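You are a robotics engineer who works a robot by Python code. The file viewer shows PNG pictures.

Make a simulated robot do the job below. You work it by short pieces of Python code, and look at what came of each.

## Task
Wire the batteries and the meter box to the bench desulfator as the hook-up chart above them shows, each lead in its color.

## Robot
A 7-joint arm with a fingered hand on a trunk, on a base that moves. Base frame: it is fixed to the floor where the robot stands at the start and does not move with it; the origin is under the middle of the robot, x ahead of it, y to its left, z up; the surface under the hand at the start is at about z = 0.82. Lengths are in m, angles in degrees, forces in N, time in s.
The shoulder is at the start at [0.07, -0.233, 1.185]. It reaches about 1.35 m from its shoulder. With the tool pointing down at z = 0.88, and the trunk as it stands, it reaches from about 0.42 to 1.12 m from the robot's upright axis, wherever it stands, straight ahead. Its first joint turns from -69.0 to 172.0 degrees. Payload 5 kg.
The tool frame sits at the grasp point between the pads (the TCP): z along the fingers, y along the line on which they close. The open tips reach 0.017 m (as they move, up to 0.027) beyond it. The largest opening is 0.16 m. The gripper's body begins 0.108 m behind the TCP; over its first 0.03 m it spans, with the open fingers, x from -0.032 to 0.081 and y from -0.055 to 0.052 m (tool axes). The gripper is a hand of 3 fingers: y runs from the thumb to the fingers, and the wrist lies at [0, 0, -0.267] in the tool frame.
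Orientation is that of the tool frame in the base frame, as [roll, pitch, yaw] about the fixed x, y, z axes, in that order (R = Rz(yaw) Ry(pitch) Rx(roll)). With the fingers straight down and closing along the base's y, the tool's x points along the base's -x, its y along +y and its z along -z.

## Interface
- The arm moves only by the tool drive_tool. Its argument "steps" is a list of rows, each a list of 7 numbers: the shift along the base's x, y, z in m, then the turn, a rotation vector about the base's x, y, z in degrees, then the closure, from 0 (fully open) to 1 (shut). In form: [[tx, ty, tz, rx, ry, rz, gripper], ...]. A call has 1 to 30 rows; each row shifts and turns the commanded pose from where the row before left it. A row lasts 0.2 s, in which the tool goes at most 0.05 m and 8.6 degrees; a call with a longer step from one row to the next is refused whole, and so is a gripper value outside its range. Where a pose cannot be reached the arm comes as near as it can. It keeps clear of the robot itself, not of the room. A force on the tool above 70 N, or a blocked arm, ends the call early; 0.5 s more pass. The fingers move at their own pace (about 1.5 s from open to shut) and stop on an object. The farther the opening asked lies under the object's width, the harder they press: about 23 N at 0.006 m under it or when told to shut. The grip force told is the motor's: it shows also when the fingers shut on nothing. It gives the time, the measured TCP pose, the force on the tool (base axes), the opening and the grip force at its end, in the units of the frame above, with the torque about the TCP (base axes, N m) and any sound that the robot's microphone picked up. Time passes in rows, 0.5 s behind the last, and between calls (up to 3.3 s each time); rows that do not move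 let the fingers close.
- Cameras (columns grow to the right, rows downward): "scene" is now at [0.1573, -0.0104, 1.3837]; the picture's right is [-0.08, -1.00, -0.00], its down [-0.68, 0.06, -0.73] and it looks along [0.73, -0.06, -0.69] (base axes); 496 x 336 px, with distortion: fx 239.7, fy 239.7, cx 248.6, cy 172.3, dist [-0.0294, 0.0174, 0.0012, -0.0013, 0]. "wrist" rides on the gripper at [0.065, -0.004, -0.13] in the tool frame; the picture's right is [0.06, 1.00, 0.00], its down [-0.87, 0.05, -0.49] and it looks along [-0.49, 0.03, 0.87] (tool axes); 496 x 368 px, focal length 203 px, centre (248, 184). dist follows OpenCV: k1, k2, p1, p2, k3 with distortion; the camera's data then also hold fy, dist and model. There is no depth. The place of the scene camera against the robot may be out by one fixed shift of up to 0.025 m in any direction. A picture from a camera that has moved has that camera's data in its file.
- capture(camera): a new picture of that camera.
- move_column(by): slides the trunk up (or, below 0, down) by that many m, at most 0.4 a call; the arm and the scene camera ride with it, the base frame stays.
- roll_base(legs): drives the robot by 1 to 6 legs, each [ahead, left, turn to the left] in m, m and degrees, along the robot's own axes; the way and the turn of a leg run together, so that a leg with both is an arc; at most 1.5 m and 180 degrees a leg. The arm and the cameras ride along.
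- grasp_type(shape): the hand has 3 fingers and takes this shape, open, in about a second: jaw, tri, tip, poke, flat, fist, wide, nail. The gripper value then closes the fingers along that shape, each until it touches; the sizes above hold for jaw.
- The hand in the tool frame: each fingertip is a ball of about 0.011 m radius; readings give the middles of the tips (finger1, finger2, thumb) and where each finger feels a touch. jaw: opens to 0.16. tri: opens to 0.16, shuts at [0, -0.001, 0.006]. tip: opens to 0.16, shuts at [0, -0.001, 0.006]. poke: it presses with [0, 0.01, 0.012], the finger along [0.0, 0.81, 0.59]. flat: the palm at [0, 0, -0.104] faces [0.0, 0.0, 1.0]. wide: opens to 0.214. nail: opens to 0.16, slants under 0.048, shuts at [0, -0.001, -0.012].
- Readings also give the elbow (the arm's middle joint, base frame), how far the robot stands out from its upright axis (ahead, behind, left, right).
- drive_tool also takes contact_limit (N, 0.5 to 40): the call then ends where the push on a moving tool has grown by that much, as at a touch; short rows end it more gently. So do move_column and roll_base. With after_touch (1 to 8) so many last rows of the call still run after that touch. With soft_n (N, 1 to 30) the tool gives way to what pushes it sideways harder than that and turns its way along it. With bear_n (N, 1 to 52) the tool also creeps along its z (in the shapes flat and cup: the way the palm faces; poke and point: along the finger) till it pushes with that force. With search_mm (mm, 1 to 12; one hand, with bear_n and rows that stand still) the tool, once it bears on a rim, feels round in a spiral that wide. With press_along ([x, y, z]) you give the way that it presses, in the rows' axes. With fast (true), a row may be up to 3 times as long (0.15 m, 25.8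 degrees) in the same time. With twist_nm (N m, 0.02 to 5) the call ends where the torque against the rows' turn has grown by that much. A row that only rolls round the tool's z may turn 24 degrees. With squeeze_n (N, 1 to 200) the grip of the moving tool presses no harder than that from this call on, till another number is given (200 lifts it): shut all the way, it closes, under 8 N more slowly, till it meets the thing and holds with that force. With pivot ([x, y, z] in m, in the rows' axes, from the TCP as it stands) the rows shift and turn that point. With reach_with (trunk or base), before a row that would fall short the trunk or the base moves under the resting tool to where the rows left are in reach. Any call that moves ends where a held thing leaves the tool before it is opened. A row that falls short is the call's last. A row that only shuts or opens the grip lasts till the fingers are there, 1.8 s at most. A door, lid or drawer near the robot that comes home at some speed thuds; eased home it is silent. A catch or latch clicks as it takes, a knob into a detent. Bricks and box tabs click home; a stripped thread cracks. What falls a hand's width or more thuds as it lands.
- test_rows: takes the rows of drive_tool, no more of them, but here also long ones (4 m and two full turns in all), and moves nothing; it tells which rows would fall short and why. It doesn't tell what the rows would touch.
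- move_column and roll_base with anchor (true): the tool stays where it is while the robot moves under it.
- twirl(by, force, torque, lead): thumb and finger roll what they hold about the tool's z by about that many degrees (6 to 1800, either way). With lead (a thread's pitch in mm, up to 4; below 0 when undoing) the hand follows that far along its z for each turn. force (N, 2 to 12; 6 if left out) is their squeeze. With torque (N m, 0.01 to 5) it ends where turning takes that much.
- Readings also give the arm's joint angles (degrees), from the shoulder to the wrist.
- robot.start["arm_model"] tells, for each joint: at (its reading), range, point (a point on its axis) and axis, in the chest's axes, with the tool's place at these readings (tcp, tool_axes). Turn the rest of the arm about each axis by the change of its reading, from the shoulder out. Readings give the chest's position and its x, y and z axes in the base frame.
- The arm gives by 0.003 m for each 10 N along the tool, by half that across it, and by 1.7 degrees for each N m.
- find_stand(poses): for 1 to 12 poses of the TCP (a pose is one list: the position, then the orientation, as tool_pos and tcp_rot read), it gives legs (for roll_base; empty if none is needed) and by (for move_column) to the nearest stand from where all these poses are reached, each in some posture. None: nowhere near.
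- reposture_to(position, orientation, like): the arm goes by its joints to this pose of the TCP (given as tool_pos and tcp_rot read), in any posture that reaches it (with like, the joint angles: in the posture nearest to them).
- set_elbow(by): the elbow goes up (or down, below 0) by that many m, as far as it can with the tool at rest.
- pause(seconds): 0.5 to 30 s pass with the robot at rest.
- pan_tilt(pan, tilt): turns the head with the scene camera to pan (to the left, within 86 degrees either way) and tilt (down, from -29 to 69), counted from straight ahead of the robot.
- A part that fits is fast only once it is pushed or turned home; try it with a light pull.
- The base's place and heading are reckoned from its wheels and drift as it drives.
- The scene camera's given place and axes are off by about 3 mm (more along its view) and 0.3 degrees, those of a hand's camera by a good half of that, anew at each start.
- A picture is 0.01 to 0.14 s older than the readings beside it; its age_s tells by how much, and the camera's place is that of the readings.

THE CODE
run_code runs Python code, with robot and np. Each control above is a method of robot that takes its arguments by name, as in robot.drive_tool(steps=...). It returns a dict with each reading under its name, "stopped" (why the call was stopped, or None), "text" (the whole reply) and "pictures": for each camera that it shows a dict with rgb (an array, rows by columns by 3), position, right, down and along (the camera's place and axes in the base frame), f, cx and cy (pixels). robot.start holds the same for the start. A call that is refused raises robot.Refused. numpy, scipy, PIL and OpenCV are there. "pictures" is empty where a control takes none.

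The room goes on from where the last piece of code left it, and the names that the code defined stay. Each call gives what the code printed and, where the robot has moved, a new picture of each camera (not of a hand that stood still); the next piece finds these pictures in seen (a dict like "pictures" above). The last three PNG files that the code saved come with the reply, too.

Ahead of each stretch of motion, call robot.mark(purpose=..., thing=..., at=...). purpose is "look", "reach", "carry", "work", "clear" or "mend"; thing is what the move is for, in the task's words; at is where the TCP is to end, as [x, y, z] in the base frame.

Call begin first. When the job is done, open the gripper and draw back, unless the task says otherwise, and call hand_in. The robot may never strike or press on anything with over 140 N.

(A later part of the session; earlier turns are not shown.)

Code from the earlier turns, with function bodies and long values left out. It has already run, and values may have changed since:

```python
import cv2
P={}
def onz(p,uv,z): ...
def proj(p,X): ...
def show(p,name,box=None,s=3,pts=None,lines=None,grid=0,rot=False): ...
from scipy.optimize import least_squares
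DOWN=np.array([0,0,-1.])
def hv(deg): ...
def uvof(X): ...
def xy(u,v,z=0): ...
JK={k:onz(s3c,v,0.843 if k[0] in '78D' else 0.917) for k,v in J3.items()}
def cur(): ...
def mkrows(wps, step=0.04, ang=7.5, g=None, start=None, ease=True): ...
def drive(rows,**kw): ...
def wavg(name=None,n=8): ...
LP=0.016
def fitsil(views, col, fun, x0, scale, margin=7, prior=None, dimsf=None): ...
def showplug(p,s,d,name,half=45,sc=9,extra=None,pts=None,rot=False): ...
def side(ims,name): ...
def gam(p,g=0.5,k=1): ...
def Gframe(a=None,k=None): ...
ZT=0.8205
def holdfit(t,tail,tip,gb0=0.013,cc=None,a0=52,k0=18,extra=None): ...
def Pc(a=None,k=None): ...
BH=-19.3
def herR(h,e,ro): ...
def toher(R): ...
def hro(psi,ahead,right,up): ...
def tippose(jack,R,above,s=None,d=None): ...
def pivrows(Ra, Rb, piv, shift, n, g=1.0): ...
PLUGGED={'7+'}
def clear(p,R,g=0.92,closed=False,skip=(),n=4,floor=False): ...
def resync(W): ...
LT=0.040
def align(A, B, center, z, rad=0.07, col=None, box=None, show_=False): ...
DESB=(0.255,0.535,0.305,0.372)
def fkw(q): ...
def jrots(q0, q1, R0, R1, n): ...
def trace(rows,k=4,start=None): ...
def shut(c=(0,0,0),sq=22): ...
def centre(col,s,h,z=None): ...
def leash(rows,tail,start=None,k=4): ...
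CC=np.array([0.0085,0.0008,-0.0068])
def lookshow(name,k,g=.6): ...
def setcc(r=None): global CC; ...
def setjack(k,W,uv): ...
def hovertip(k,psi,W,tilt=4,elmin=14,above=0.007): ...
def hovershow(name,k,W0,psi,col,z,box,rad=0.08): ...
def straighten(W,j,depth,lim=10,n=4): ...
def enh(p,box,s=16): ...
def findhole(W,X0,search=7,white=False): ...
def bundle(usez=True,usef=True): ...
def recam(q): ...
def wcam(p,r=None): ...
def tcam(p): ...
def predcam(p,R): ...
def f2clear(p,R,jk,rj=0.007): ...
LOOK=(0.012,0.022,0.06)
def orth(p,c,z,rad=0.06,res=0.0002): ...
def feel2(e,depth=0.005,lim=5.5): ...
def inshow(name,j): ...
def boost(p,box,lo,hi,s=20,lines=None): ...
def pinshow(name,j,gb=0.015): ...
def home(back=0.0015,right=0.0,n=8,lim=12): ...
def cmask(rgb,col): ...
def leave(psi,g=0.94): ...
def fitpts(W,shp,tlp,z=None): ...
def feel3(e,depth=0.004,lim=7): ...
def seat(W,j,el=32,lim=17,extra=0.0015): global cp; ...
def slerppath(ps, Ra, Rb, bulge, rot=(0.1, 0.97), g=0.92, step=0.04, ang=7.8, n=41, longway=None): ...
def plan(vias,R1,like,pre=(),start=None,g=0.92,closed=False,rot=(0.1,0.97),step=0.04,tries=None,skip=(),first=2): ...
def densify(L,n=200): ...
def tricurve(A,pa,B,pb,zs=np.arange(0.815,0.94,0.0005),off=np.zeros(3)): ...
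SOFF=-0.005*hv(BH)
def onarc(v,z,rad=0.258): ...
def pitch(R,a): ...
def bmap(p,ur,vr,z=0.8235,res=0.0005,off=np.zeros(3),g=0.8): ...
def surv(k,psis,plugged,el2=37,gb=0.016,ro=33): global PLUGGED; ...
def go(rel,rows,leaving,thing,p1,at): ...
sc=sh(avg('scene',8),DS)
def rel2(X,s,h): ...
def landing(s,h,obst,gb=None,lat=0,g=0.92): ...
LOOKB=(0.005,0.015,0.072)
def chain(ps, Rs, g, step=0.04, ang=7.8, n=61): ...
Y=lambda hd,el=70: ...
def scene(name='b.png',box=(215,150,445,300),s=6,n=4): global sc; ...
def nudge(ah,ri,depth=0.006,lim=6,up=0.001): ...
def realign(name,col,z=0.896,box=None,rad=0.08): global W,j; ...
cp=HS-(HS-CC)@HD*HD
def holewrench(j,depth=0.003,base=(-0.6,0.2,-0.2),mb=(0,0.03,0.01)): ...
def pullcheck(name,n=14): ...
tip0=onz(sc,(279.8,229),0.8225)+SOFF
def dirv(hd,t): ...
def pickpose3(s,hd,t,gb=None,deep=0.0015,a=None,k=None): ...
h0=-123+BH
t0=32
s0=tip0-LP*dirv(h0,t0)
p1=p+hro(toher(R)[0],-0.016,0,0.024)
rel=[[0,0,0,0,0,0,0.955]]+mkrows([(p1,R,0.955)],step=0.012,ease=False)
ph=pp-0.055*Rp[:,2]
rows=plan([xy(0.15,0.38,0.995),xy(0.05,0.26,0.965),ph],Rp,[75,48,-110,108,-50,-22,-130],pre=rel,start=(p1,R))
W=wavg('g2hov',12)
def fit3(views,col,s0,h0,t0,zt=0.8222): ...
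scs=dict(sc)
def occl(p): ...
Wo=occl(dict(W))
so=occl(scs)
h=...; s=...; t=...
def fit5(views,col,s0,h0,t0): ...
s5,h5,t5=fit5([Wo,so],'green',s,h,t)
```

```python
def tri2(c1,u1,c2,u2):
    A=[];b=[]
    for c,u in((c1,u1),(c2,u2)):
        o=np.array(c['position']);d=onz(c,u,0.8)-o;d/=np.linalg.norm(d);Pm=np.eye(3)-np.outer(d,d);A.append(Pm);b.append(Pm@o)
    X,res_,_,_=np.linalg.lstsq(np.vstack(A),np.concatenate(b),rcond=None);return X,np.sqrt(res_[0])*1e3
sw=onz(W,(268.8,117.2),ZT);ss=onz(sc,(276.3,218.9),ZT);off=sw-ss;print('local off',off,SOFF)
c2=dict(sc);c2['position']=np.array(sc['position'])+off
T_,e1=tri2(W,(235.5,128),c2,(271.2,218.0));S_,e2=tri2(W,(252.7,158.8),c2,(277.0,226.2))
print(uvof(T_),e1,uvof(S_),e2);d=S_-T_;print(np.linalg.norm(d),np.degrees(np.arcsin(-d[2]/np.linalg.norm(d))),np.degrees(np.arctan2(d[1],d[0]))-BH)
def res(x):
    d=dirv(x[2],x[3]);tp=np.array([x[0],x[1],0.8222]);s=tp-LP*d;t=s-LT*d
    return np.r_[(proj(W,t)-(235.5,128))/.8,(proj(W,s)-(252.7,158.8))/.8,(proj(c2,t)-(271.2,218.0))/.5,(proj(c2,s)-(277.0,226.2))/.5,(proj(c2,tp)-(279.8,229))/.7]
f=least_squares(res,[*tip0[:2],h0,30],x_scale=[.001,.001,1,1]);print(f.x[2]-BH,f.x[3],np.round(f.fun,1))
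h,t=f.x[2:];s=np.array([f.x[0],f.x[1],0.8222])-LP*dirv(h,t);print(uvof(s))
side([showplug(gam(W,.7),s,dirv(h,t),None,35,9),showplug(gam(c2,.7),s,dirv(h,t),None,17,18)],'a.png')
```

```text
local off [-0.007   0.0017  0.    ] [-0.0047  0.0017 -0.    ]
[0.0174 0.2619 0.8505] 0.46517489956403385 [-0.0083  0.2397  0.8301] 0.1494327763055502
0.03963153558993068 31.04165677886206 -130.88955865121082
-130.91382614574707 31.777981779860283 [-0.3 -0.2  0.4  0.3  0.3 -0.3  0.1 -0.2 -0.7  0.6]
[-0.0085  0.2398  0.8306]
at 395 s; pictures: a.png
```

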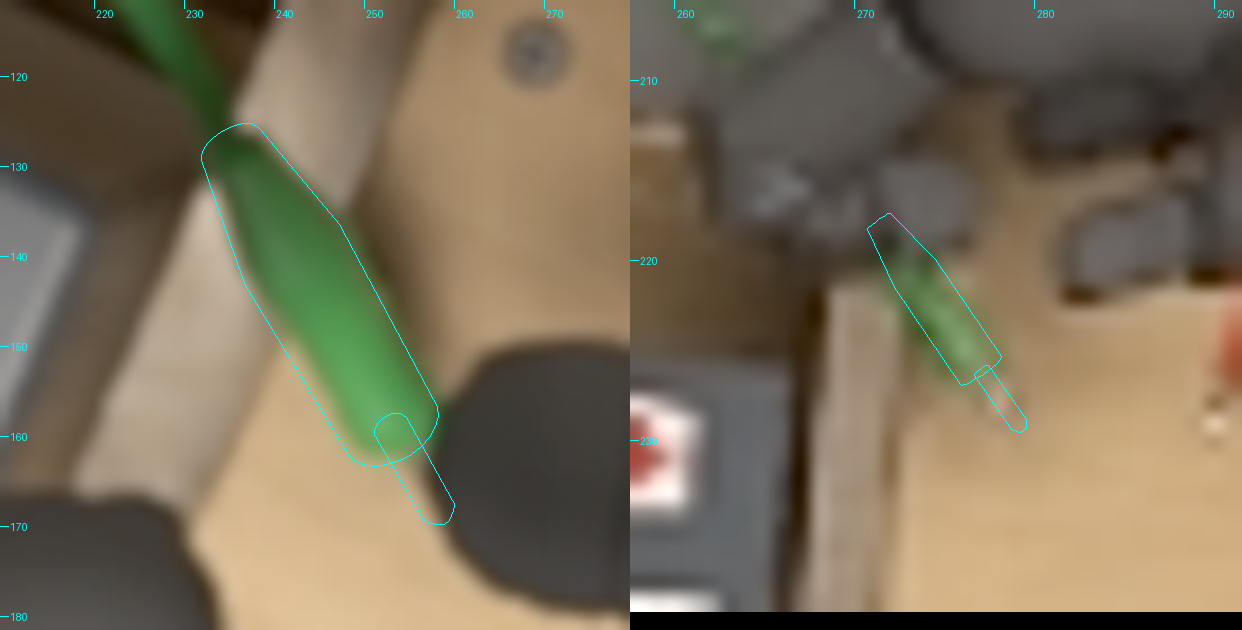

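```python
pp,Rp=pickpose3(s,h,t,gb=0.0185,deep=0.0015);print(clear(pp,Rp,0.905,floor=True))
ww=DOWN*np.cos(np.radians(t))-hv(h)*np.sin(np.radians(t))
robot.mark(purpose="reach", thing="green lead's free plug", at=list(map(float,pp)))
rows=mkrows([(pp-0.018*ww,Rp,0.905),(pp,Rp,0.905)],step=0.01,start=resync(W))
r=drive(rows,contact_limit=4)
W2=wavg('g2down',12);print('off',(W2['tp']-pp)*1e3, (W2['tR'].T@(s-0.0185*dirv(h,t)-W2['tp'])))
showplug(gam(W2,.7),s,dirv(h,t),'a.png',45,9)
```

```text
[('tops', (0.0071, 'f2n')), ('boxes', (0.0318, 'f1d')), ('D+', (0.0452, 'thm')), ('FUO', (0.0701, 'cam'))]
pos [0.8924, 0.2161, 0.8327] rot [-173.1, -9.1, -6.5] F [0.4, 0.0, 0.4] M [-0.01, 0.0, -0.01] open 0.0143 gf 0.0 q [74.3, 49.6, -108.0, 110.0, -53.5, -24.7, -120.5] STOP: None
    fingertips: [[0.0146, 0.0182, -0.0112], [-0.015, 0.0175, -0.0122], [0.0001, -0.0198, -0.0126]]
    joints allow a turn about the tool's z of: [300.0, -50.0]
off [-0.4406  0.2618  0.7997] [ 0.0095 -0.0008 -0.0062]
at 397 s; pictures: scene, wrist, a.png
```

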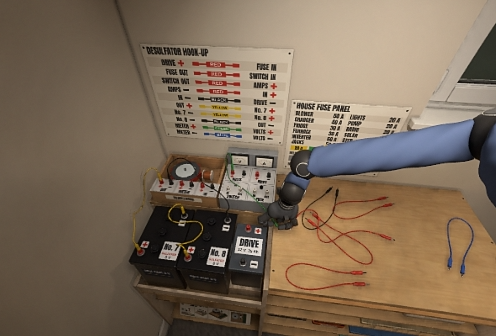

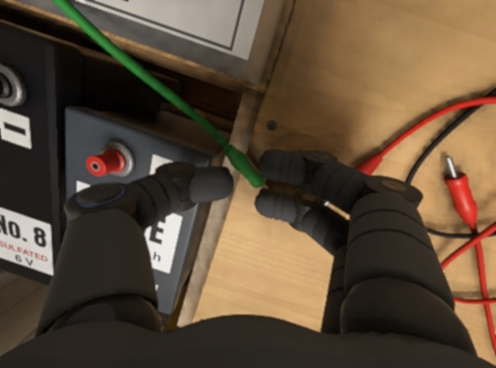

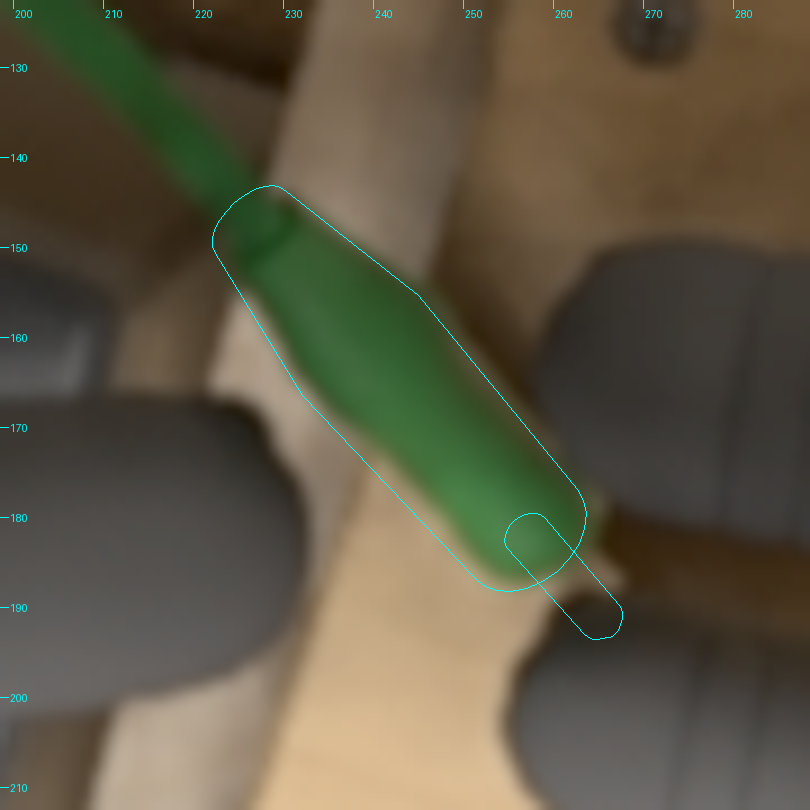

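```python
sw2=onz(W2,(271.2,125.3),ZT);o2=sw-sw2;print('screw diff',o2*1e3)
W2c=dict(W2);W2c['position']=np.array(W2['position'])+o2
def res(x):
    d=dirv(x[3],x[4]);s=x[:3];tp=s+LP*d;t=s-LT*d
    return np.r_[(proj(W,t)-(235.5,128))/.8,(proj(W,s)-(252.7,158.8))/.8,(proj(c2,t)-(271.2,218.0))/.5,(proj(c2,s)-(277.0,226.2))/.5,(proj(c2,tp)-(279.8,229))/.7,(proj(W2c,t)-(227.3,148.2))/.6,(proj(W2c,s)-(257.3,181.2))/.6,(tp[2]-0.8222)/.001]
f=least_squares(res,[*s,h,t],x_scale=[.001,.001,.001,1,1]);print(uvof(f.x[:3]),f.x[3]-BH,f.x[4],np.round(f.fun,1))
s2=f.x[:3]-o2;d2=dirv(f.x[3],f.x[4]);print('in tool',W2['tR'].T@(s2-0.0185*d2-W2['tp']),W2['tR'].T@d2,Gframe()[0],Pc())
pp2,_=pickpose3(s2,f.x[3],f.x[4],gb=0.0185,deep=0.0015);c=pp2-W2['tp'];print(c*1e3)
```

```text
screw diff [0.8127 0.4703 0.    ]
[-0.0081  0.2404  0.8303] -130.84097953050303 33.1762011481507 [-0.3 -0.5  0.4 -0.8  0.3 -0.6 -0.1 -0.4 -0.9  0.5 -0.1  0.1  0.3  0.9 -0.7]
in tool [ 0.0093 -0.0004 -0.0063] [-0.7534  0.544   0.3694] [-0.7602  0.5523  0.342 ] [ 0.0096 -0.0015 -0.0056]
[ 0.347  -0.6098 -0.9093]
at 397 s; pictures: none, as the robot has not moved
```

```python
rows=[[float(c[0]),float(c[1]),float(c[2])-0.0005,0,0,0,0.94],[0,0,0,0,0,0,0.975],[0,0,0,0,0,0,1.0],[0,0,0,0,0,0,1.0],[0,0,0,0,0,0,1.0]]
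r=drive(rows,squeeze_n=22);ft=np.array(r['fingertips']);print('GAP %.4f'%(ft[0,1]-ft[2,1]))
W=wavg('g2shut',12);side([show(gam(W,.6),None,(218,130,284,206),10,grid=5)],'a.png')
```

```text
pos [0.8937, 0.2128, 0.831] rot [-173.1, -9.1, -6.5] F [1.3, 0.6, -0.7] M [0.01, -0.02, 0.01] open 0.0 gf 22.0 q [74.1, 49.6, -108.0, 109.8, -53.3, -24.7, -120.9] STOP: None
    mean force: [-0.14, -0.01, -0.01]
    fingertips: [[0.0141, 0.0118, -0.0124], [-0.0145, 0.0015, -0.0158], [0.0004, -0.0099, -0.0135]]
    touch: [[0.0108, 0.0061, -0.0077], -, [0.004, -0.0016, -0.0087]]
    joints allow a turn about the tool's z of: [300.0, -50.0]
GAP 0.0217
at 400 s; pictures: scene, wrist, a.png
```

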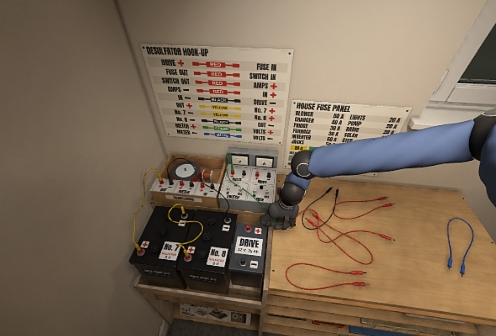

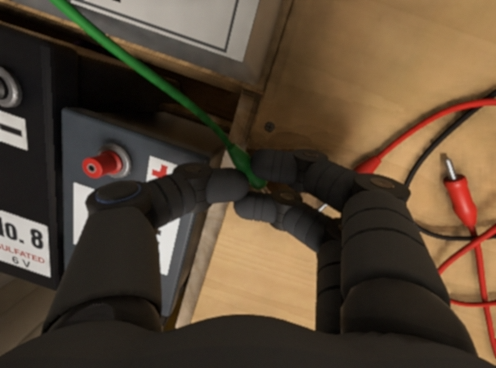

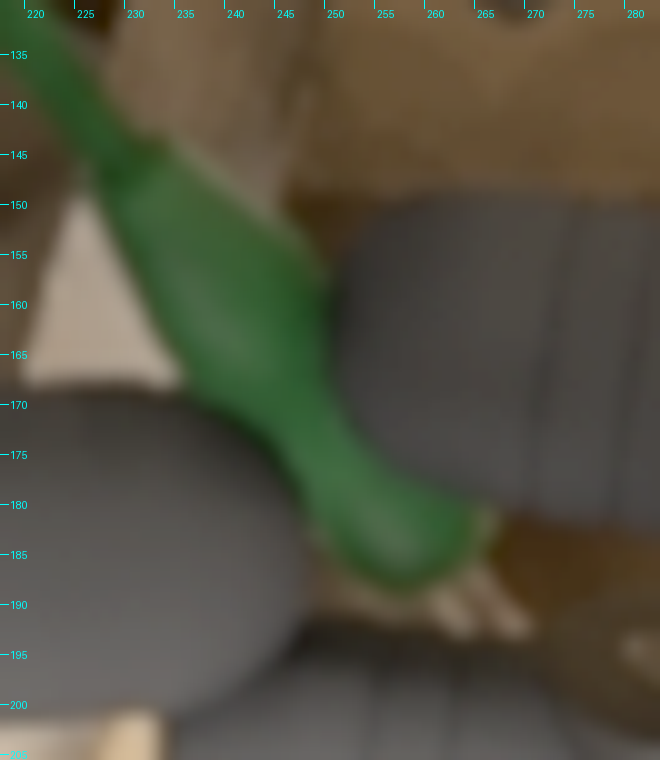

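```python
Sx=scene('b.png',(130,140,260,250),9,16)
print(list(P.keys()))
for kk_ in JK:print(kk_,np.round(uvof(JK[kk_]),3),np.round(proj(sc,JK[kk_]-SOFF),1))
```

```text
noise 0.729070979039426
['s0', 'w0', 's1', 's2', 'w2', 's3', 's4', 'w4', 'w5', 's5', 'W6', 'W7', 'W8', 'W9', 'W10', 's6', 'W11', 'W12', 'W13', 'W14', 'W15', 'W16', 's7', 'W17', 'W18', 'W19', 'W20', 's8', 'W21', 'W22', 'W23', 's9', 'W24', 'W25', 'W26', 'W27', 'W28', 'W29', 'W30', 'W31', 'W32', 'W33', 'W34', 'W35', 'W36', 'W37', 'W38', 'W39', 'W40', 'W41', 'W43', 'W44', 'W45', 'W46', 'W47', 'W48', 'W49', 'W4', 'W5', 'W50', 'W51', 'W52', 'W53', 'W54', 'W55', 'W56', 'W57', 'W58', 'W59', 'W60', 'W61', 'W62', 'W63', 'W64', 'W65', 'W66', 'W67', 'W68', 'W69', 'W70', 'W71', 'W72', 'W73', 'W74', 's10', 'W75', 's11', 'W76', 'W77', 'W78', 'W79', 'W80', 'W81', 'W82', 'W83', 'W84', 'W85', 'W86', 'W87', 'W88', 'W89', 'W90', 'W91', 'W92', 'W93', 'W94', 'W95', 'W96', 'W97', 'g1look', 'g1hov', 'g1in', 'g1in2', 'g1in3', 'g1in4', 'g1in5', 'g1in6', 'g1in7', 'g1in8', 'g1in9', 'g1in10', 'g1in11', 'g1in12', 'g1in13', 'g1in14', 'g1in15', 'g2hov', 'g2down', 'g2shut']
OUT+ [0.508 0.355 0.914] [160.3 179.9]
OUT- [0.464 0.354 0.914] [169.9 181. ]
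MET+ [0.414 0.355 0.914] [181.1 181.8]
MET- [0.369 0.352 0.914] [191.1 183.4]
IN+ [0.323 0.354 0.914] [201.7 183.9]
IN- [0.279 0.355 0.914] [211.9 184.7]
V+ [0.209 0.452 0.914] [232.2 170.4]
V- [0.158 0.453 0.914] [243.7 171.2]
A+ [0.097 0.453 0.914] [257.1 172.4]
A- [0.044 0.452 0.914] [269.1 173.6]
SWI [0.209 0.352 0.914] [228.  186.7]
SWO [0.157 0.352 0.914] [240.3 187.9]
FUI [0.097 0.353 0.914] [254.7 189.2]
FUO [0.045 0.352 0.914] [267.2 190.5]
7- [0.381 0.246 0.846] [183.4 212.8]
8- [0.196 0.246 0.847] [227.3 217.3]
D+ [0.105 0.214 0.847] [248.6 226.6]
D- [0.108 0.079 0.847] [242.7 258.8]
8+ [0.31  0.067 0.847] [186.6 255. ]
7+ [0.493 0.065 0.846] [138.3 249.5]
at 400 s; pictures: b.png
```

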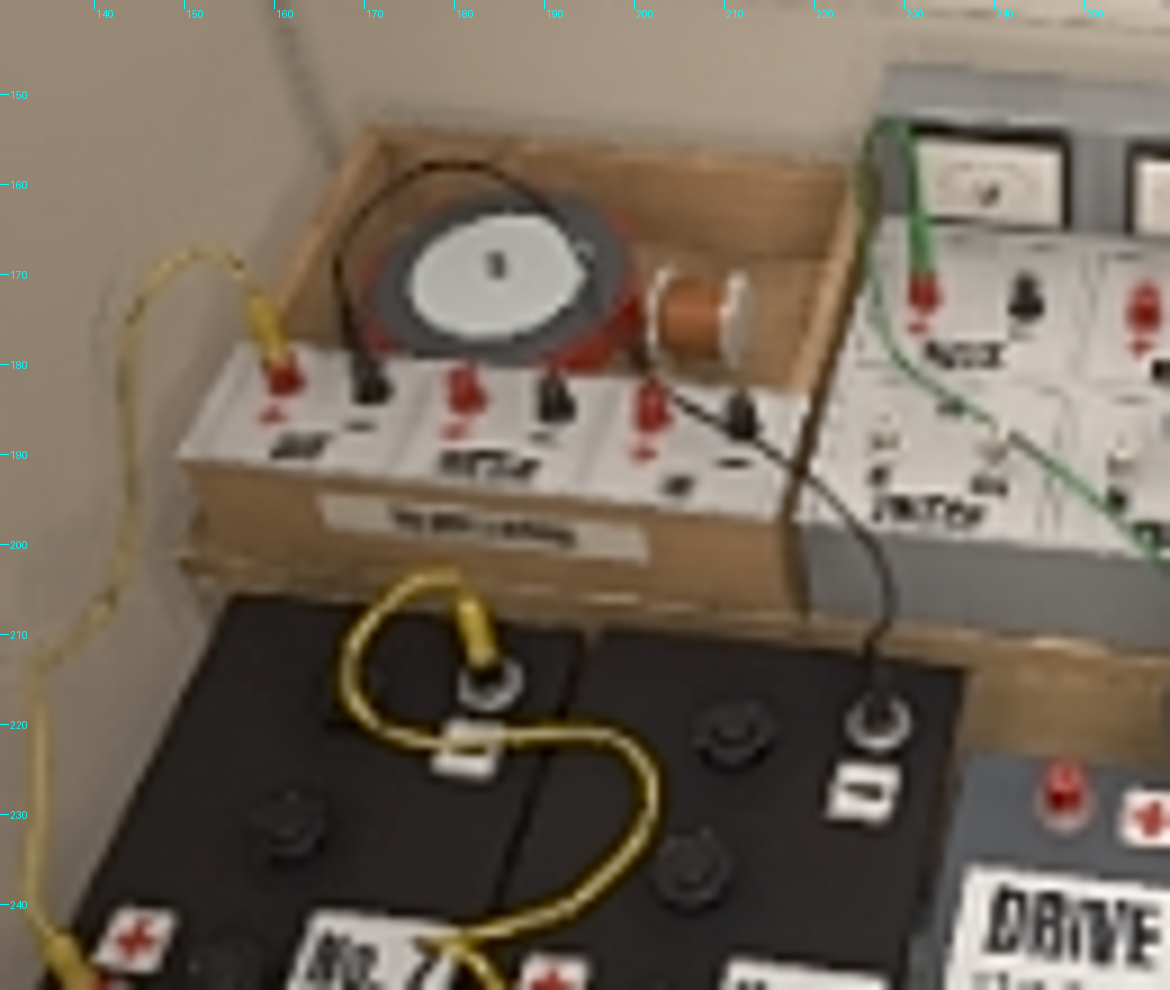

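```python
side([show(gam(P['g1hov'],.7),None,(0,170,210,350),4,grid=10)],'a.png')
side([show(gam(P['g1in5'],.7),None,(0,160,210,340),4,grid=10)],'c.png')
```

```text
at 400 s; pictures: a.png, c.png
```

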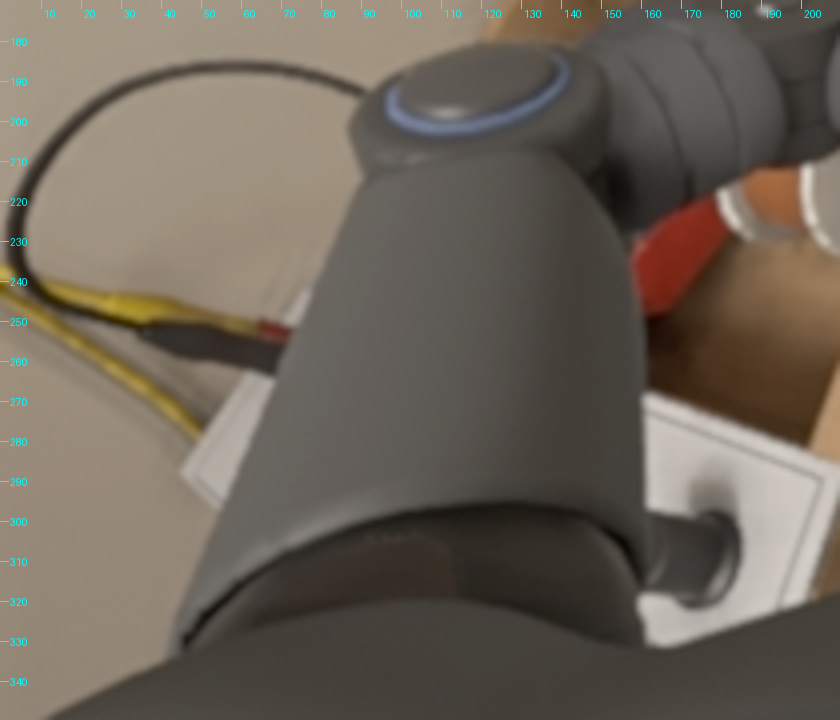

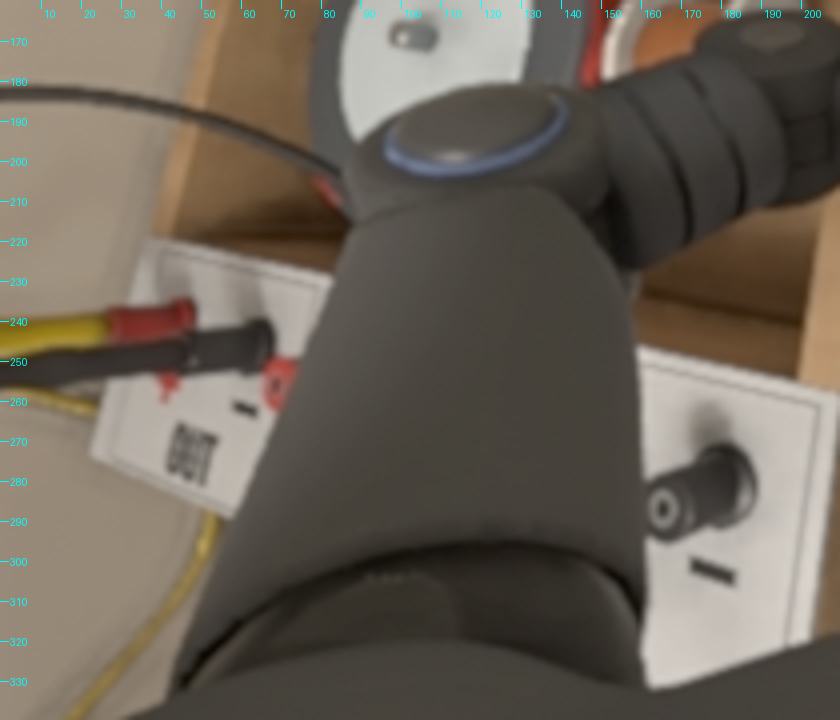

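```python
BC=tricurve(sc,[(167,170),(168.5,164),(173,159.5),(180,157.5),(187,160),(191,163.5)],P['g1hov'],[(35,252),(14,246),(4,232),(7,214),(20,198),(38,189),(60,186),(90,193),(110,205)],zs=np.arange(0.93,1.02,0.001),off=SOFF)
```

```text
(167, 170) [0.463 0.357 0.976] miss 0.8 px
(168.5, 164) [0.459 0.375 0.994] miss 0.6 px
(173, 159.5) [0.469 0.436 0.964] miss 0.2 px
(180, 157.5) [0.422 0.415 0.999] miss 1.3 px
(187, 160) [0.399 0.427 0.977] miss 0.2 px
(191, 163.5) [0.384 0.426 0.959] miss 0.2 px
at 400 s; pictures: none, as the robot has not moved
```

```python
k='MET+';psi=28+BH
surv(k,[22,28,34],PLUGGED,el2=40)
setcc();HS,HD=holdfit(tcam(W),np.array([230.3,146.0]),None,gb0=.017,extra=np.array([258.4,182.3]),a0=72,k0=33)
a_=np.degrees(np.arccos(HD[2]));kk=np.degrees(np.arctan2(HD[1],-HD[0]));Ri=herR(psi,90-a_+3,kk)
pj=tippose(JK[k],Ri,0.006);pl=pj+hro(psi,*LOOK);print(LOOK,LOOKB,uvof(pl))
p,R=cur()
rows=plan([p+[0,0,0.05],xy(0.05,0.245,1.0),xy(0.2,0.28,1.14),xy(0.37,0.36,1.11),pl],Ri,[71,9,-122,84,25,-70,-142],g=1.0,closed=True,rot=(0.08,0.8),step=0.035)
trace(rows,3)
```

```text
MET+ 22 | entry boxes:3(f2p) MET-:10(f1m) OUT-plug:10(thm) | home OUT-plug:3(thm) MET-:3(f1m) boxes:5(f2m) | open boxes:-1(f2m) OUT-plug:-0(thm)
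MET+ 28 | entry boxes:3(f2p) MET-:8(f2m) OUT-plug:13(thm) | home MET-:3(f1m) boxes:5(f2m) OUT-plug:7(thm) | open boxes:-1(f2m) MET-:1(f1m)
MET+ 34 | entry boxes:3(f2p) MET-:3(f2m) IN+:14(f1p) | home MET-:4(f1m) boxes:5(f2m) OUT-plug:10(thm) | open boxes:-1(f2m) MET-:-0(f2m)
hold [ 0.0083  0.0021 -0.0071 69.6037 32.7897  0.0158] res [ 1.   0.9  0.5 -0.6 -0.2  0.2 -0.4  0.4] tip [-0.0167  0.0182  0.004 ]
(0.012, 0.022, 0.06) (0.005, 0.015, 0.072) [0.4087 0.3782 1.0033]
bulge [0 0 0] rows 22 q [  79.   19. -118.   97.    1.  -67. -125.] err 0.000 margin 13 clear 39
22 every row is in reach
fingertips at the last pose, as now bent (base frame): [[1.15, 0.538, 1.013], [1.136, 0.561, 0.996], [1.144, 0.564, 1.013]]
   2 [0.01 0.24 0.91] head 47 el 75 roll 34
   5 [0.05 0.25 1.  ] head 43 el 62 roll 29
   8 [0.11 0.26 1.08] head 40 el 49 roll 27
   11 [0.19 0.28 1.14] head 36 el 36 roll 28
   14 [0.28 0.32 1.13] head 31 el 28 roll 31
   17 [0.37 0.36 1.11] head 28 el 23 roll 33
   20 [0.41 0.38 1.02] head 28 el 23 roll 33
   21 [0.41 0.38 1.  ] head 28 el 23 roll 33
at 400 s; pictures: scene, wrist
```

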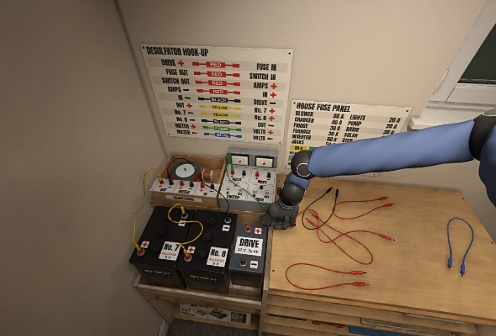

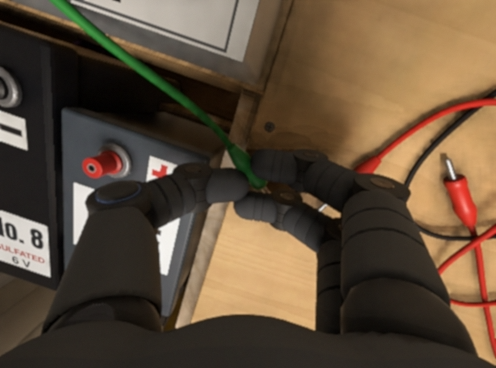

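```python
pl=pj+hro(psi,*LOOKB)
rows=plan([p+[0,0,0.05],xy(0.05,0.245,1.0),xy(0.2,0.28,1.14),xy(0.37,0.36,1.11),pl],Ri,[71,9,-122,84,25,-70,-142],g=1.0,closed=True,rot=(0.08,0.8),step=0.035)
robot.mark(purpose="carry", thing="green lead's plug to METER+", at=list(map(float,pj)))
r=drive(rows)
W=lookshow('g2look',k)
Sx=scene('b.png',(130,120,290,250),7,12)
```

```text
bulge [0 0 0] rows 21 q [  79.   19. -117.   98.   -0.  -68. -125.] err 0.000 margin 13 clear 40
21 every row is in reach
fingertips at the last pose, as now bent (base frame): [[1.143, 0.544, 1.025], [1.129, 0.567, 1.008], [1.137, 0.569, 1.025]]
pos [1.1485, 0.5625, 1.0167] rot [-128.7, -50.3, -50.1] F [-0.9, -0.7, -0.7] M [0.03, 0.03, -0.01] open 0.0 gf 21.9 q [82.3, 17.8, -119.0, 98.7, -5.2, -69.0, -117.5] STOP: None
    fingertips: [[0.0149, 0.0116, -0.0113], [-0.0145, 0.0015, -0.0158], [0.0005, -0.0103, -0.013]]
    touch: [[0.0109, 0.0045, -0.0084], -, [0.0054, -0.0034, -0.0072]]
    joints allow a turn about the tool's z of: [260.0, -110.0]
jack predicted [284.0928 237.5166]
noise 0.7153293926846784
at 405 s; pictures: scene, wrist, a.png, b.png
```

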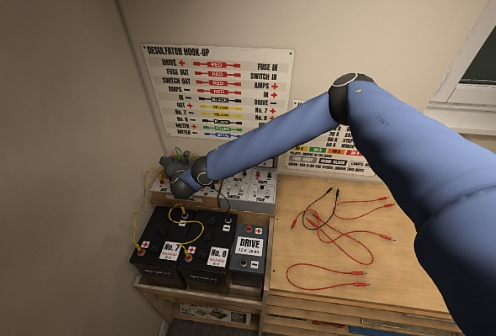

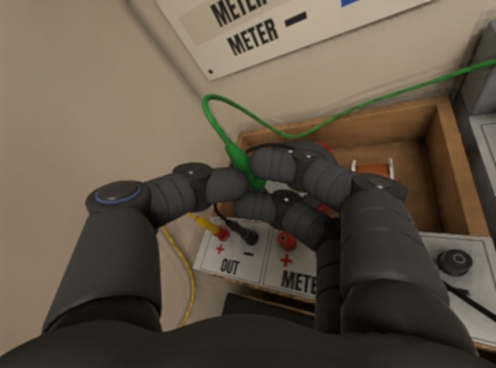

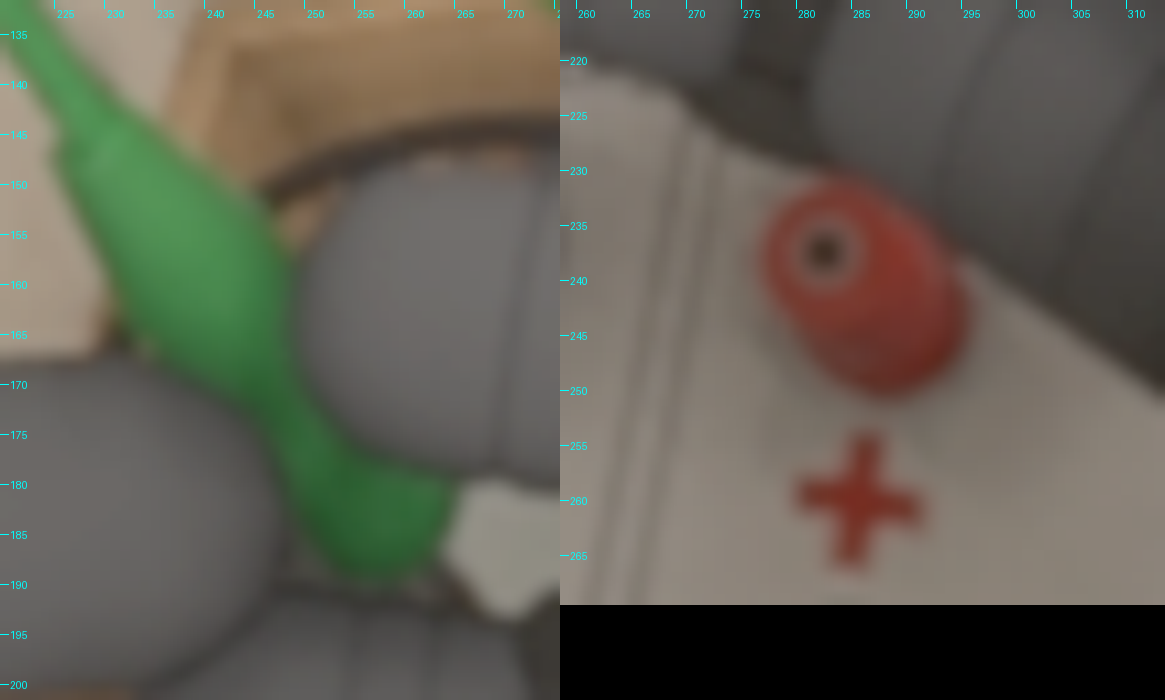

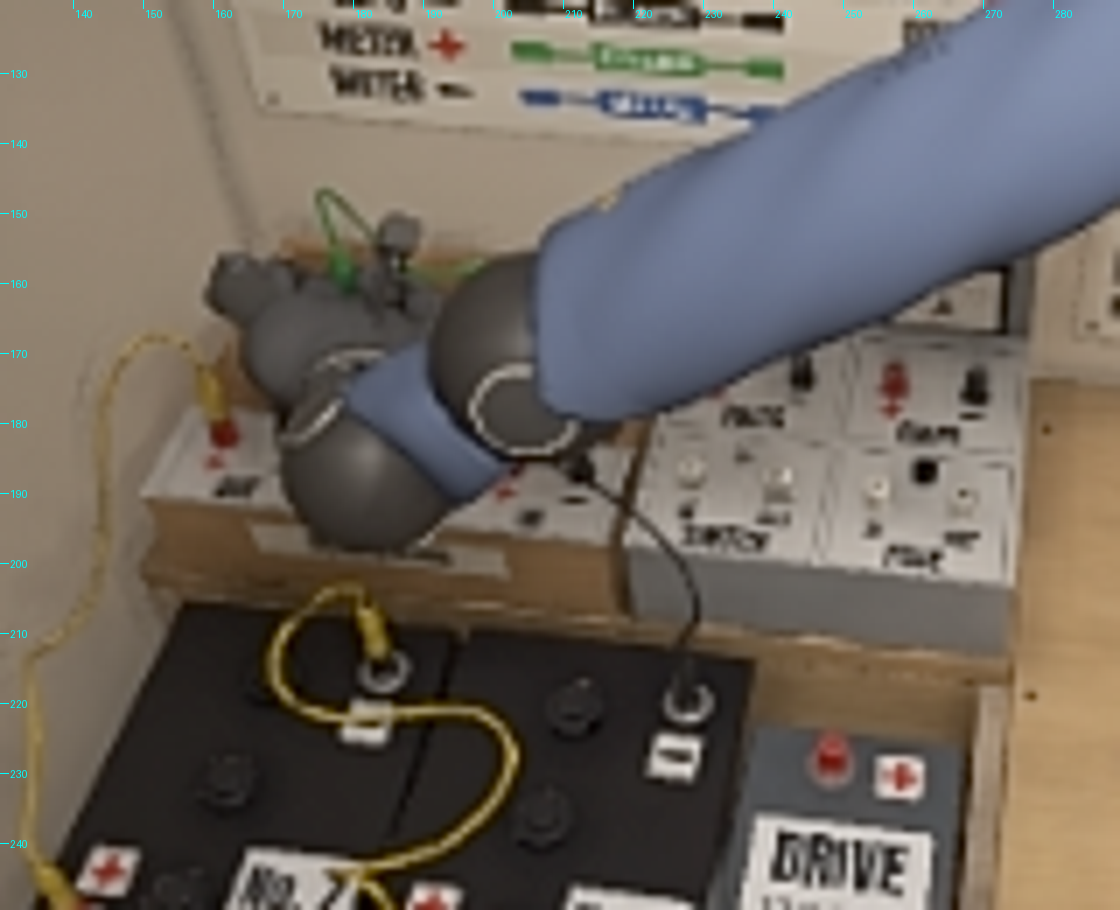

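```python
setcc();HS,HD=holdfit(tcam(W),np.array([228.4,145.3]),None,gb0=.016,extra=np.array([257.4,183.0]),a0=72,k0=33)
setjack(k,W,(282.7,237.2));W0=W
rows,ph,Ri=hovertip(k,psi,W,tilt=3,above=0.006)
robot.mark(purpose="carry", thing="green lead's plug to METER+", at=list(map(float,ph)))
r=drive(rows);print(DESB)
W,j,e=hovershow('g2hov2',k,W0,psi,'green',0.896,DESB,0.08)
```

```text
hold [ 0.0084  0.001  -0.007  71.945  33.2145  0.0161] res [ 0.5  0.6  0.2  0.  -0.1  0.1 -0.2  0.2] tip [-0.0171  0.0178  0.0029]
MET+ moved mm [0.7 1.5 0. ]
el 21 [('boxes', (0.0028, 'f2p')), ('MET-', (0.0076, 'f2m')), ('OUT-plug', (0.0095, 'thm')), ('IN+', (0.0186, 'f1p'))]
pos [1.141, 0.5764, 0.9412] rot [-124.7, -51.6, -52.6] F [0.6, 0.1, 0.2] M [-0.02, 0.01, 0.0] open 0.0 gf 21.8 q [82.1, 10.4, -132.0, 92.5, 7.7, -69.9, -116.1] STOP: None
    fingertips: [[0.0149, 0.0116, -0.0113], [-0.0145, 0.0015, -0.0158], [0.0005, -0.0103, -0.013]]
    touch: [[0.0112, 0.0046, -0.0074], -, [0.0039, -0.003, -0.0066]]
    joints allow a turn about the tool's z of: [300.0, -100.0]
(0.255, 0.535, 0.305, 0.372)
align mm [-0.3   0.02 -0.02] ncc 0.97 n 4971
tip->jack ahead 0.3 right 0.4 down 4.1 mm pin lean ahead -2.7 right 0.1 deg
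at 406 s; pictures: scene, wrist, a.png
```

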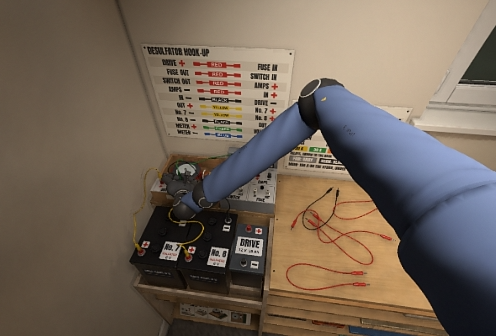

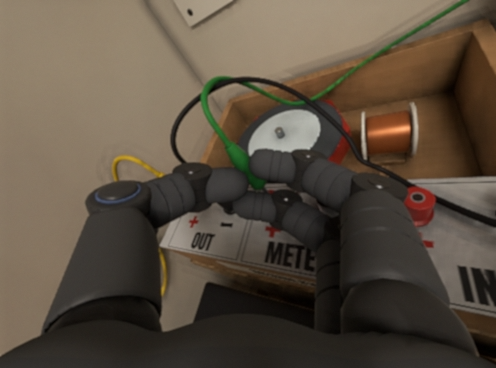

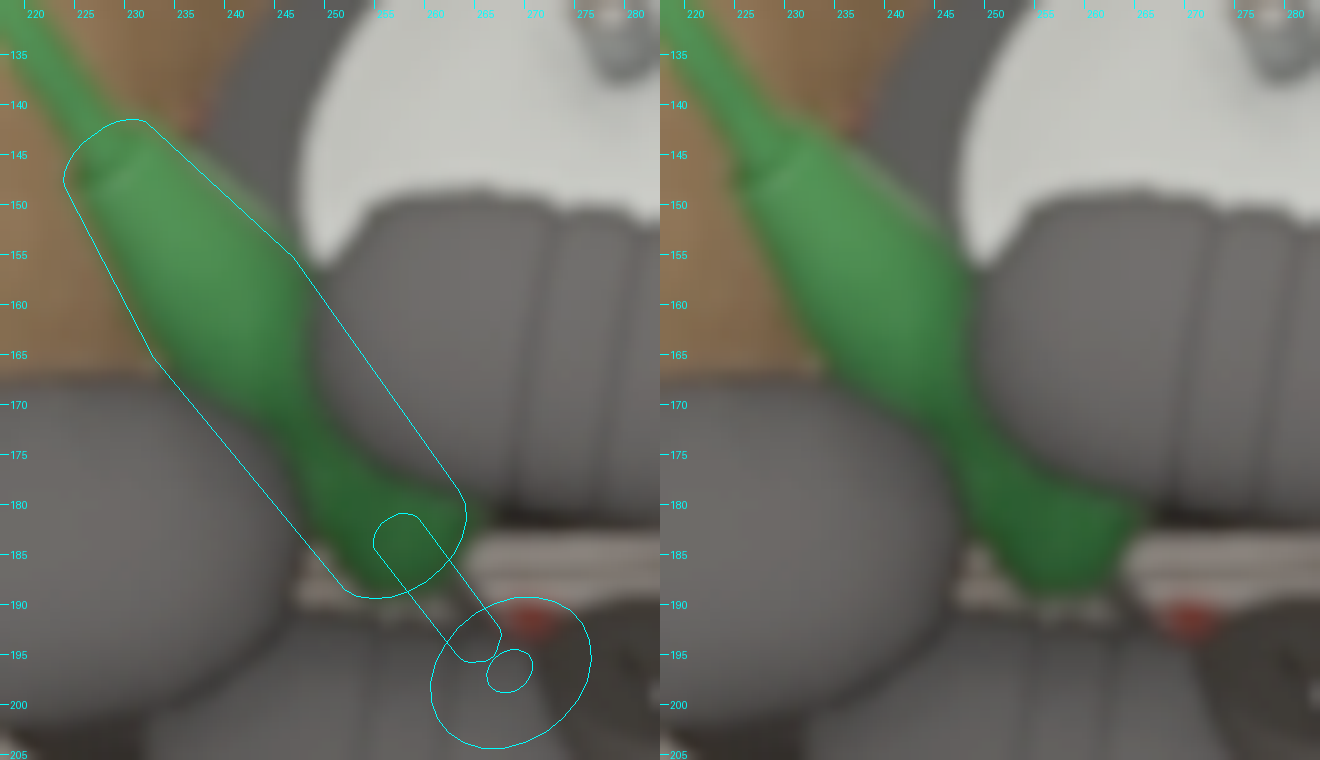

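```python
e2=hro(psi,0.0005,0.0,e[2])
robot.mark(purpose="work", thing="press the green plug into METER+", at=list(map(float,cur()[0]+e-[0,0,0.017])))
r=feel3(e2,0.0055,8)
realign('g2in','green',box=DESB);holewrench(j)
```

```text
pos [1.1414, 0.5775, 0.9337] rot [-124.9, -51.5, -52.5] F [-2.1, -1.1, 1.2] M [-0.01, 0.01, -0.02] open 0.0 gf 22.2 q [81.7, 10.0, -132.1, 91.8, 7.7, -69.8, -115.9] STOP: stopped in row 10: the force on the tool changed by as much as was asked; the commanded pose now lies on the row's line, as far along as the tool got
    fingertips: [[0.0149, 0.0116, -0.0113], [-0.0145, 0.0015, -0.0158], [0.0005, -0.0103, -0.013]]
    touch: [[0.0112, 0.0045, -0.0081], -, [0.0026, -0.0036, -0.0086]]
    joints allow a turn about the tool's z of: [300.0, -100.0]
    stopped in row 10: the force on the tool changed by as much as was asked; the commanded pose now lies on the row's line, as far along as the tool got
align mm [-0.28  0.11 -0.42] ncc 0.96 n 4658
tip->jack ahead -0.2 right 2.0 down -2.4 mm pin lean ahead -2.8 right 0.1 deg
(np.float64(2.7), 'f2d')
F [-1.5 -1.3  1.4] M at hole [ 0.032 -0.061 -0.024]
at 409 s; pictures: scene, wrist, a.png
```

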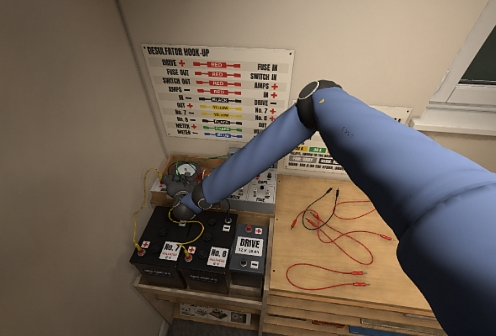

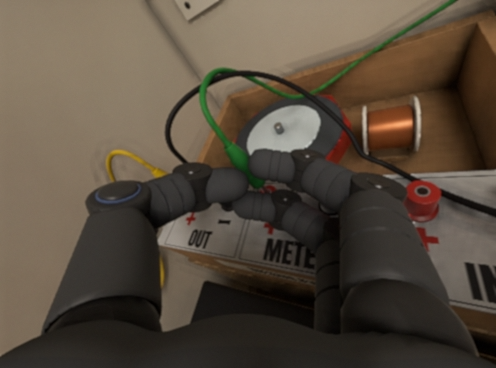

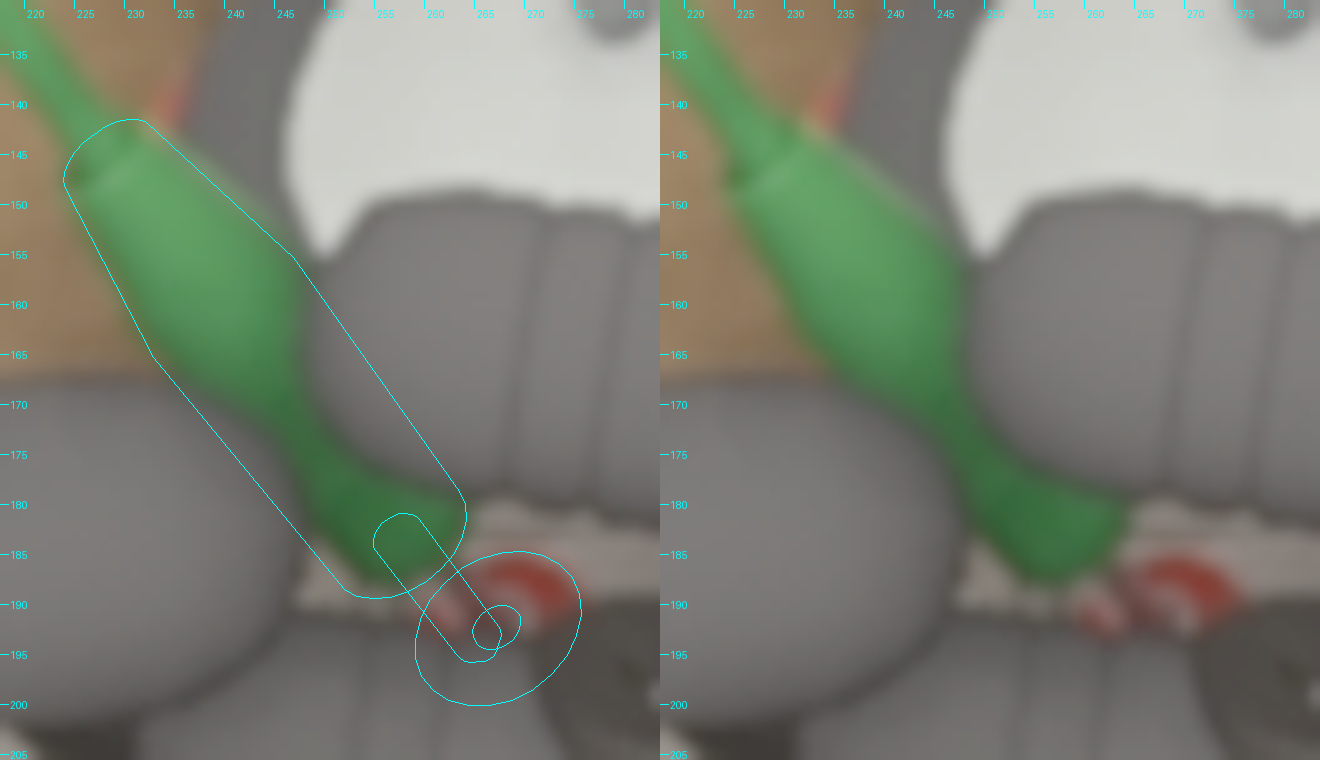

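```python
def seat2(W,j,el=38,back=0.0025,dro=0,dpsi=0,bear=15,dn=0.004):
    global cp,gbn
    cp=HS-(HS-CC)@HD*HD;gbn=(HS-CC)@HD;p,R=resync(W);pw=p+R@cp;d=j-pw;R2=herR(psi+dpsi,el,toher(R)[2]+dro)
    ah,ri=d@hv(psi),d@hv(psi-90);togo=pw[2]-j[2]-gbn;print('pinch->jack ahead %.1f right %.1f, to go %.1f'%(ah*1e3,ri*1e3,togo*1e3))
    rows=pivrows(R,R2,cp,hro(psi,ah-back,ri,-dn),5)
    r=drive(rows,contact_limit=14)
    if r['stopped']:return False
    holewrench(j)
    return press(bear)
def press(bear=15,sh=(0,0,0),w=(0,0,0),n=3,still=3):
    p,R=cur();pv=j-[0,0,0.006]-p
    rows=[[*map(float,np.array(sh)/n),*map(float,np.array(w)/n),1.0]]*n+[[0,0,0,0,0,0,1.0]]*still
    r=drive(rows,bear_n=bear,press_along=[0,0,-1],pivot=list(map(float,pv)));return 'snap' in r['text']
def pin2(name,col,z=0.896,box=None,rad=0.08):
    global W,j
    W=wavg(name,12);dx=align(W0,W,JK[k],z,rad,col,box);j=JK[k]+dx
    W=pinshow(name,j,gb=gbn);return holewrench(j)
ok=seat2(W,j,el=38);print(ok)
pin2('g2in2','green',box=DESB)
```

```text
pinch->jack ahead -1.8 right 2.0, to go 13.5
pos [1.1377, 0.5749, 0.9326] rot [-144.7, -41.0, -38.2] F [9.0, 2.7, 4.0] M [0.03, -0.13, 0.05] open 0.0 gf 22.0 q [70.9, 18.3, -102.9, 92.2, -26.9, -60.6, -113.9] STOP: None
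    fingertips: [[0.0149, 0.0116, -0.0113], [-0.0145, 0.0015, -0.0158], [0.0005, -0.0103, -0.013]]
    touch: [[0.0116, 0.0049, -0.0042], -, [0.0042, -0.0044, -0.0059]]
    joints allow a turn about the tool's z of: [230.0, -110.0]
F [9.6 2.5 4.2] M at hole [-0.002  0.051 -0.012]
pos [1.1368, 0.5745, 0.9245] rot [-144.6, -41.1, -38.3] F [4.4, 1.3, 11.6] M [-0.05, -0.15, 0.01] open 0.0 gf 21.7 q [70.8, 18.0, -103.6, 91.7, -26.0, -60.5, -114.1] STOP: None
    mean force: [5.68, 1.66, 8.8]
    fingertips: [[0.0151, 0.01, -0.011], [-0.0152, 0.001, -0.0148], [0.0005, -0.0103, -0.013]]
    touch: [[0.0102, 0.0041, -0.0051], -, [0.0038, -0.004, -0.0084]]
    joints allow a turn about the tool's z of: [230.0, -110.0]
False
align mm [-0.29 -0.42 -0.05] ncc 0.96 n 2785
pinch rel jack mm: ahead -0.9 right 0.3 up 21.4 (np.float64(5.5), 'f2d')
F [ 5.   1.1 11.8] M at hole [ 0.003 -0.109 -0.029]
at 412 s; pictures: scene, wrist, a.png
```

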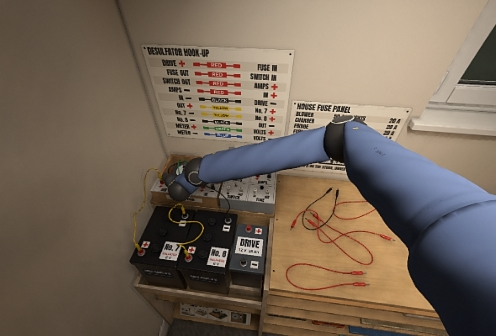

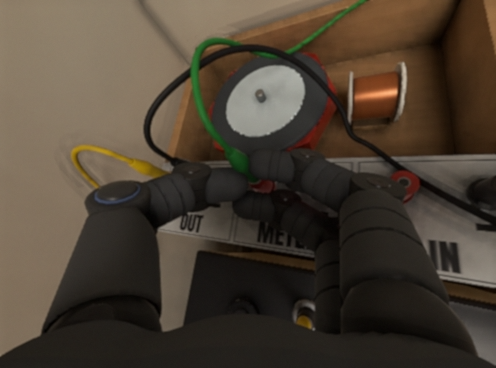

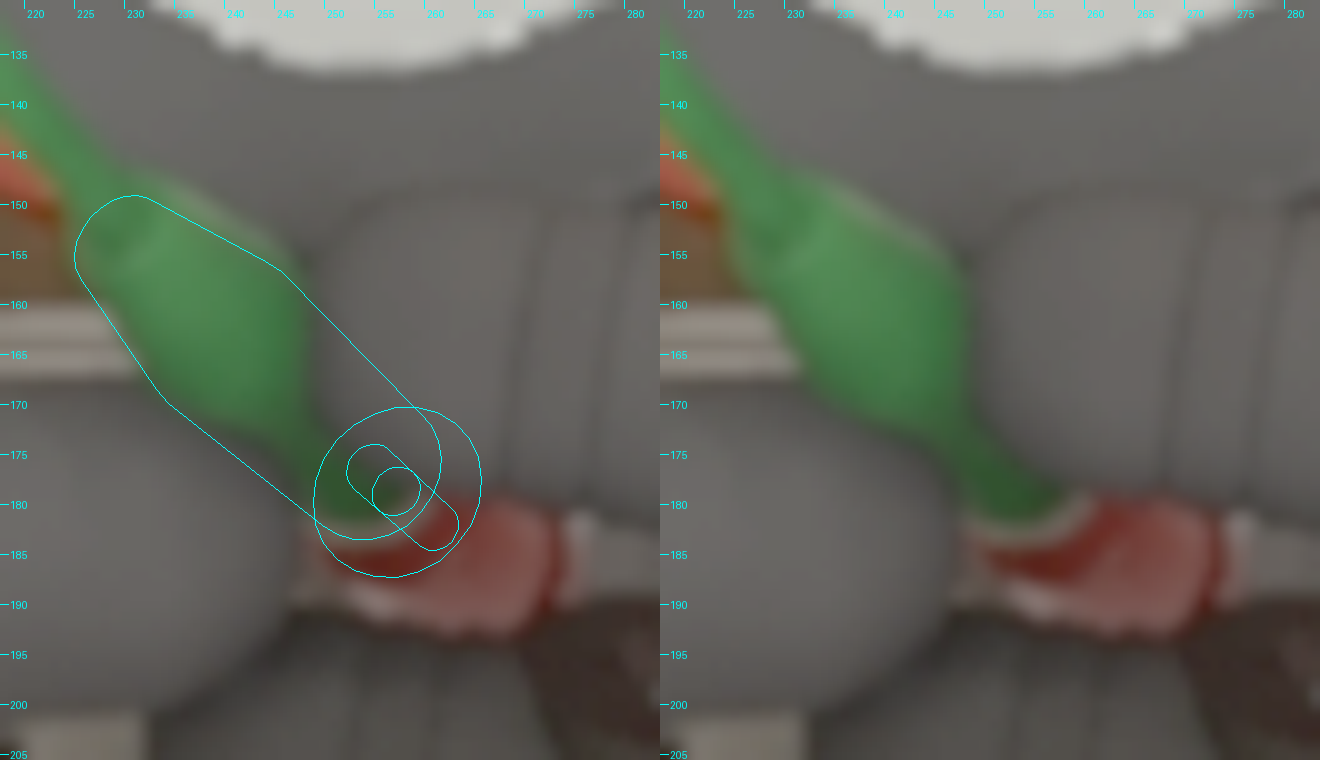

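```python
ok=press(16,w=(0.3,-2.0,0),n=3,still=4);print(ok)
pin2('g2in3','green',box=DESB)
```

```text
pos [1.1346, 0.5739, 0.921] rot [-143.5, -42.8, -39.2] F [3.9, -1.4, 17.2] M [-0.44, 0.08, 0.11] open 0.0 gf 22.1 q [71.8, 17.5, -107.0, 91.6, -21.7, -61.5, -115.3] STOP: None
    mean force: [3.92, -0.02, 12.62]
    fingertips: [[0.0151, 0.01, -0.011], [-0.0152, 0.001, -0.0148], [0.0005, -0.0103, -0.013]]
    touch: [[0.012, 0.0026, -0.0048], -, [0.0038, -0.0044, -0.0069]]
    joints allow a turn about the tool's z of: [230.0, -110.0]
    heard: snap
True
align mm [-0.63 -0.69 -0.01] ncc 0.96 n 2778
pinch rel jack mm: ahead -2.2 right 0.9 up 17.2 (np.float64(3.9), 'f2d')
F [ 4.5 -1.6 17.4] M at hole [-0.329  0.131  0.079]
at 414 s; pictures: scene, wrist, a.png
```

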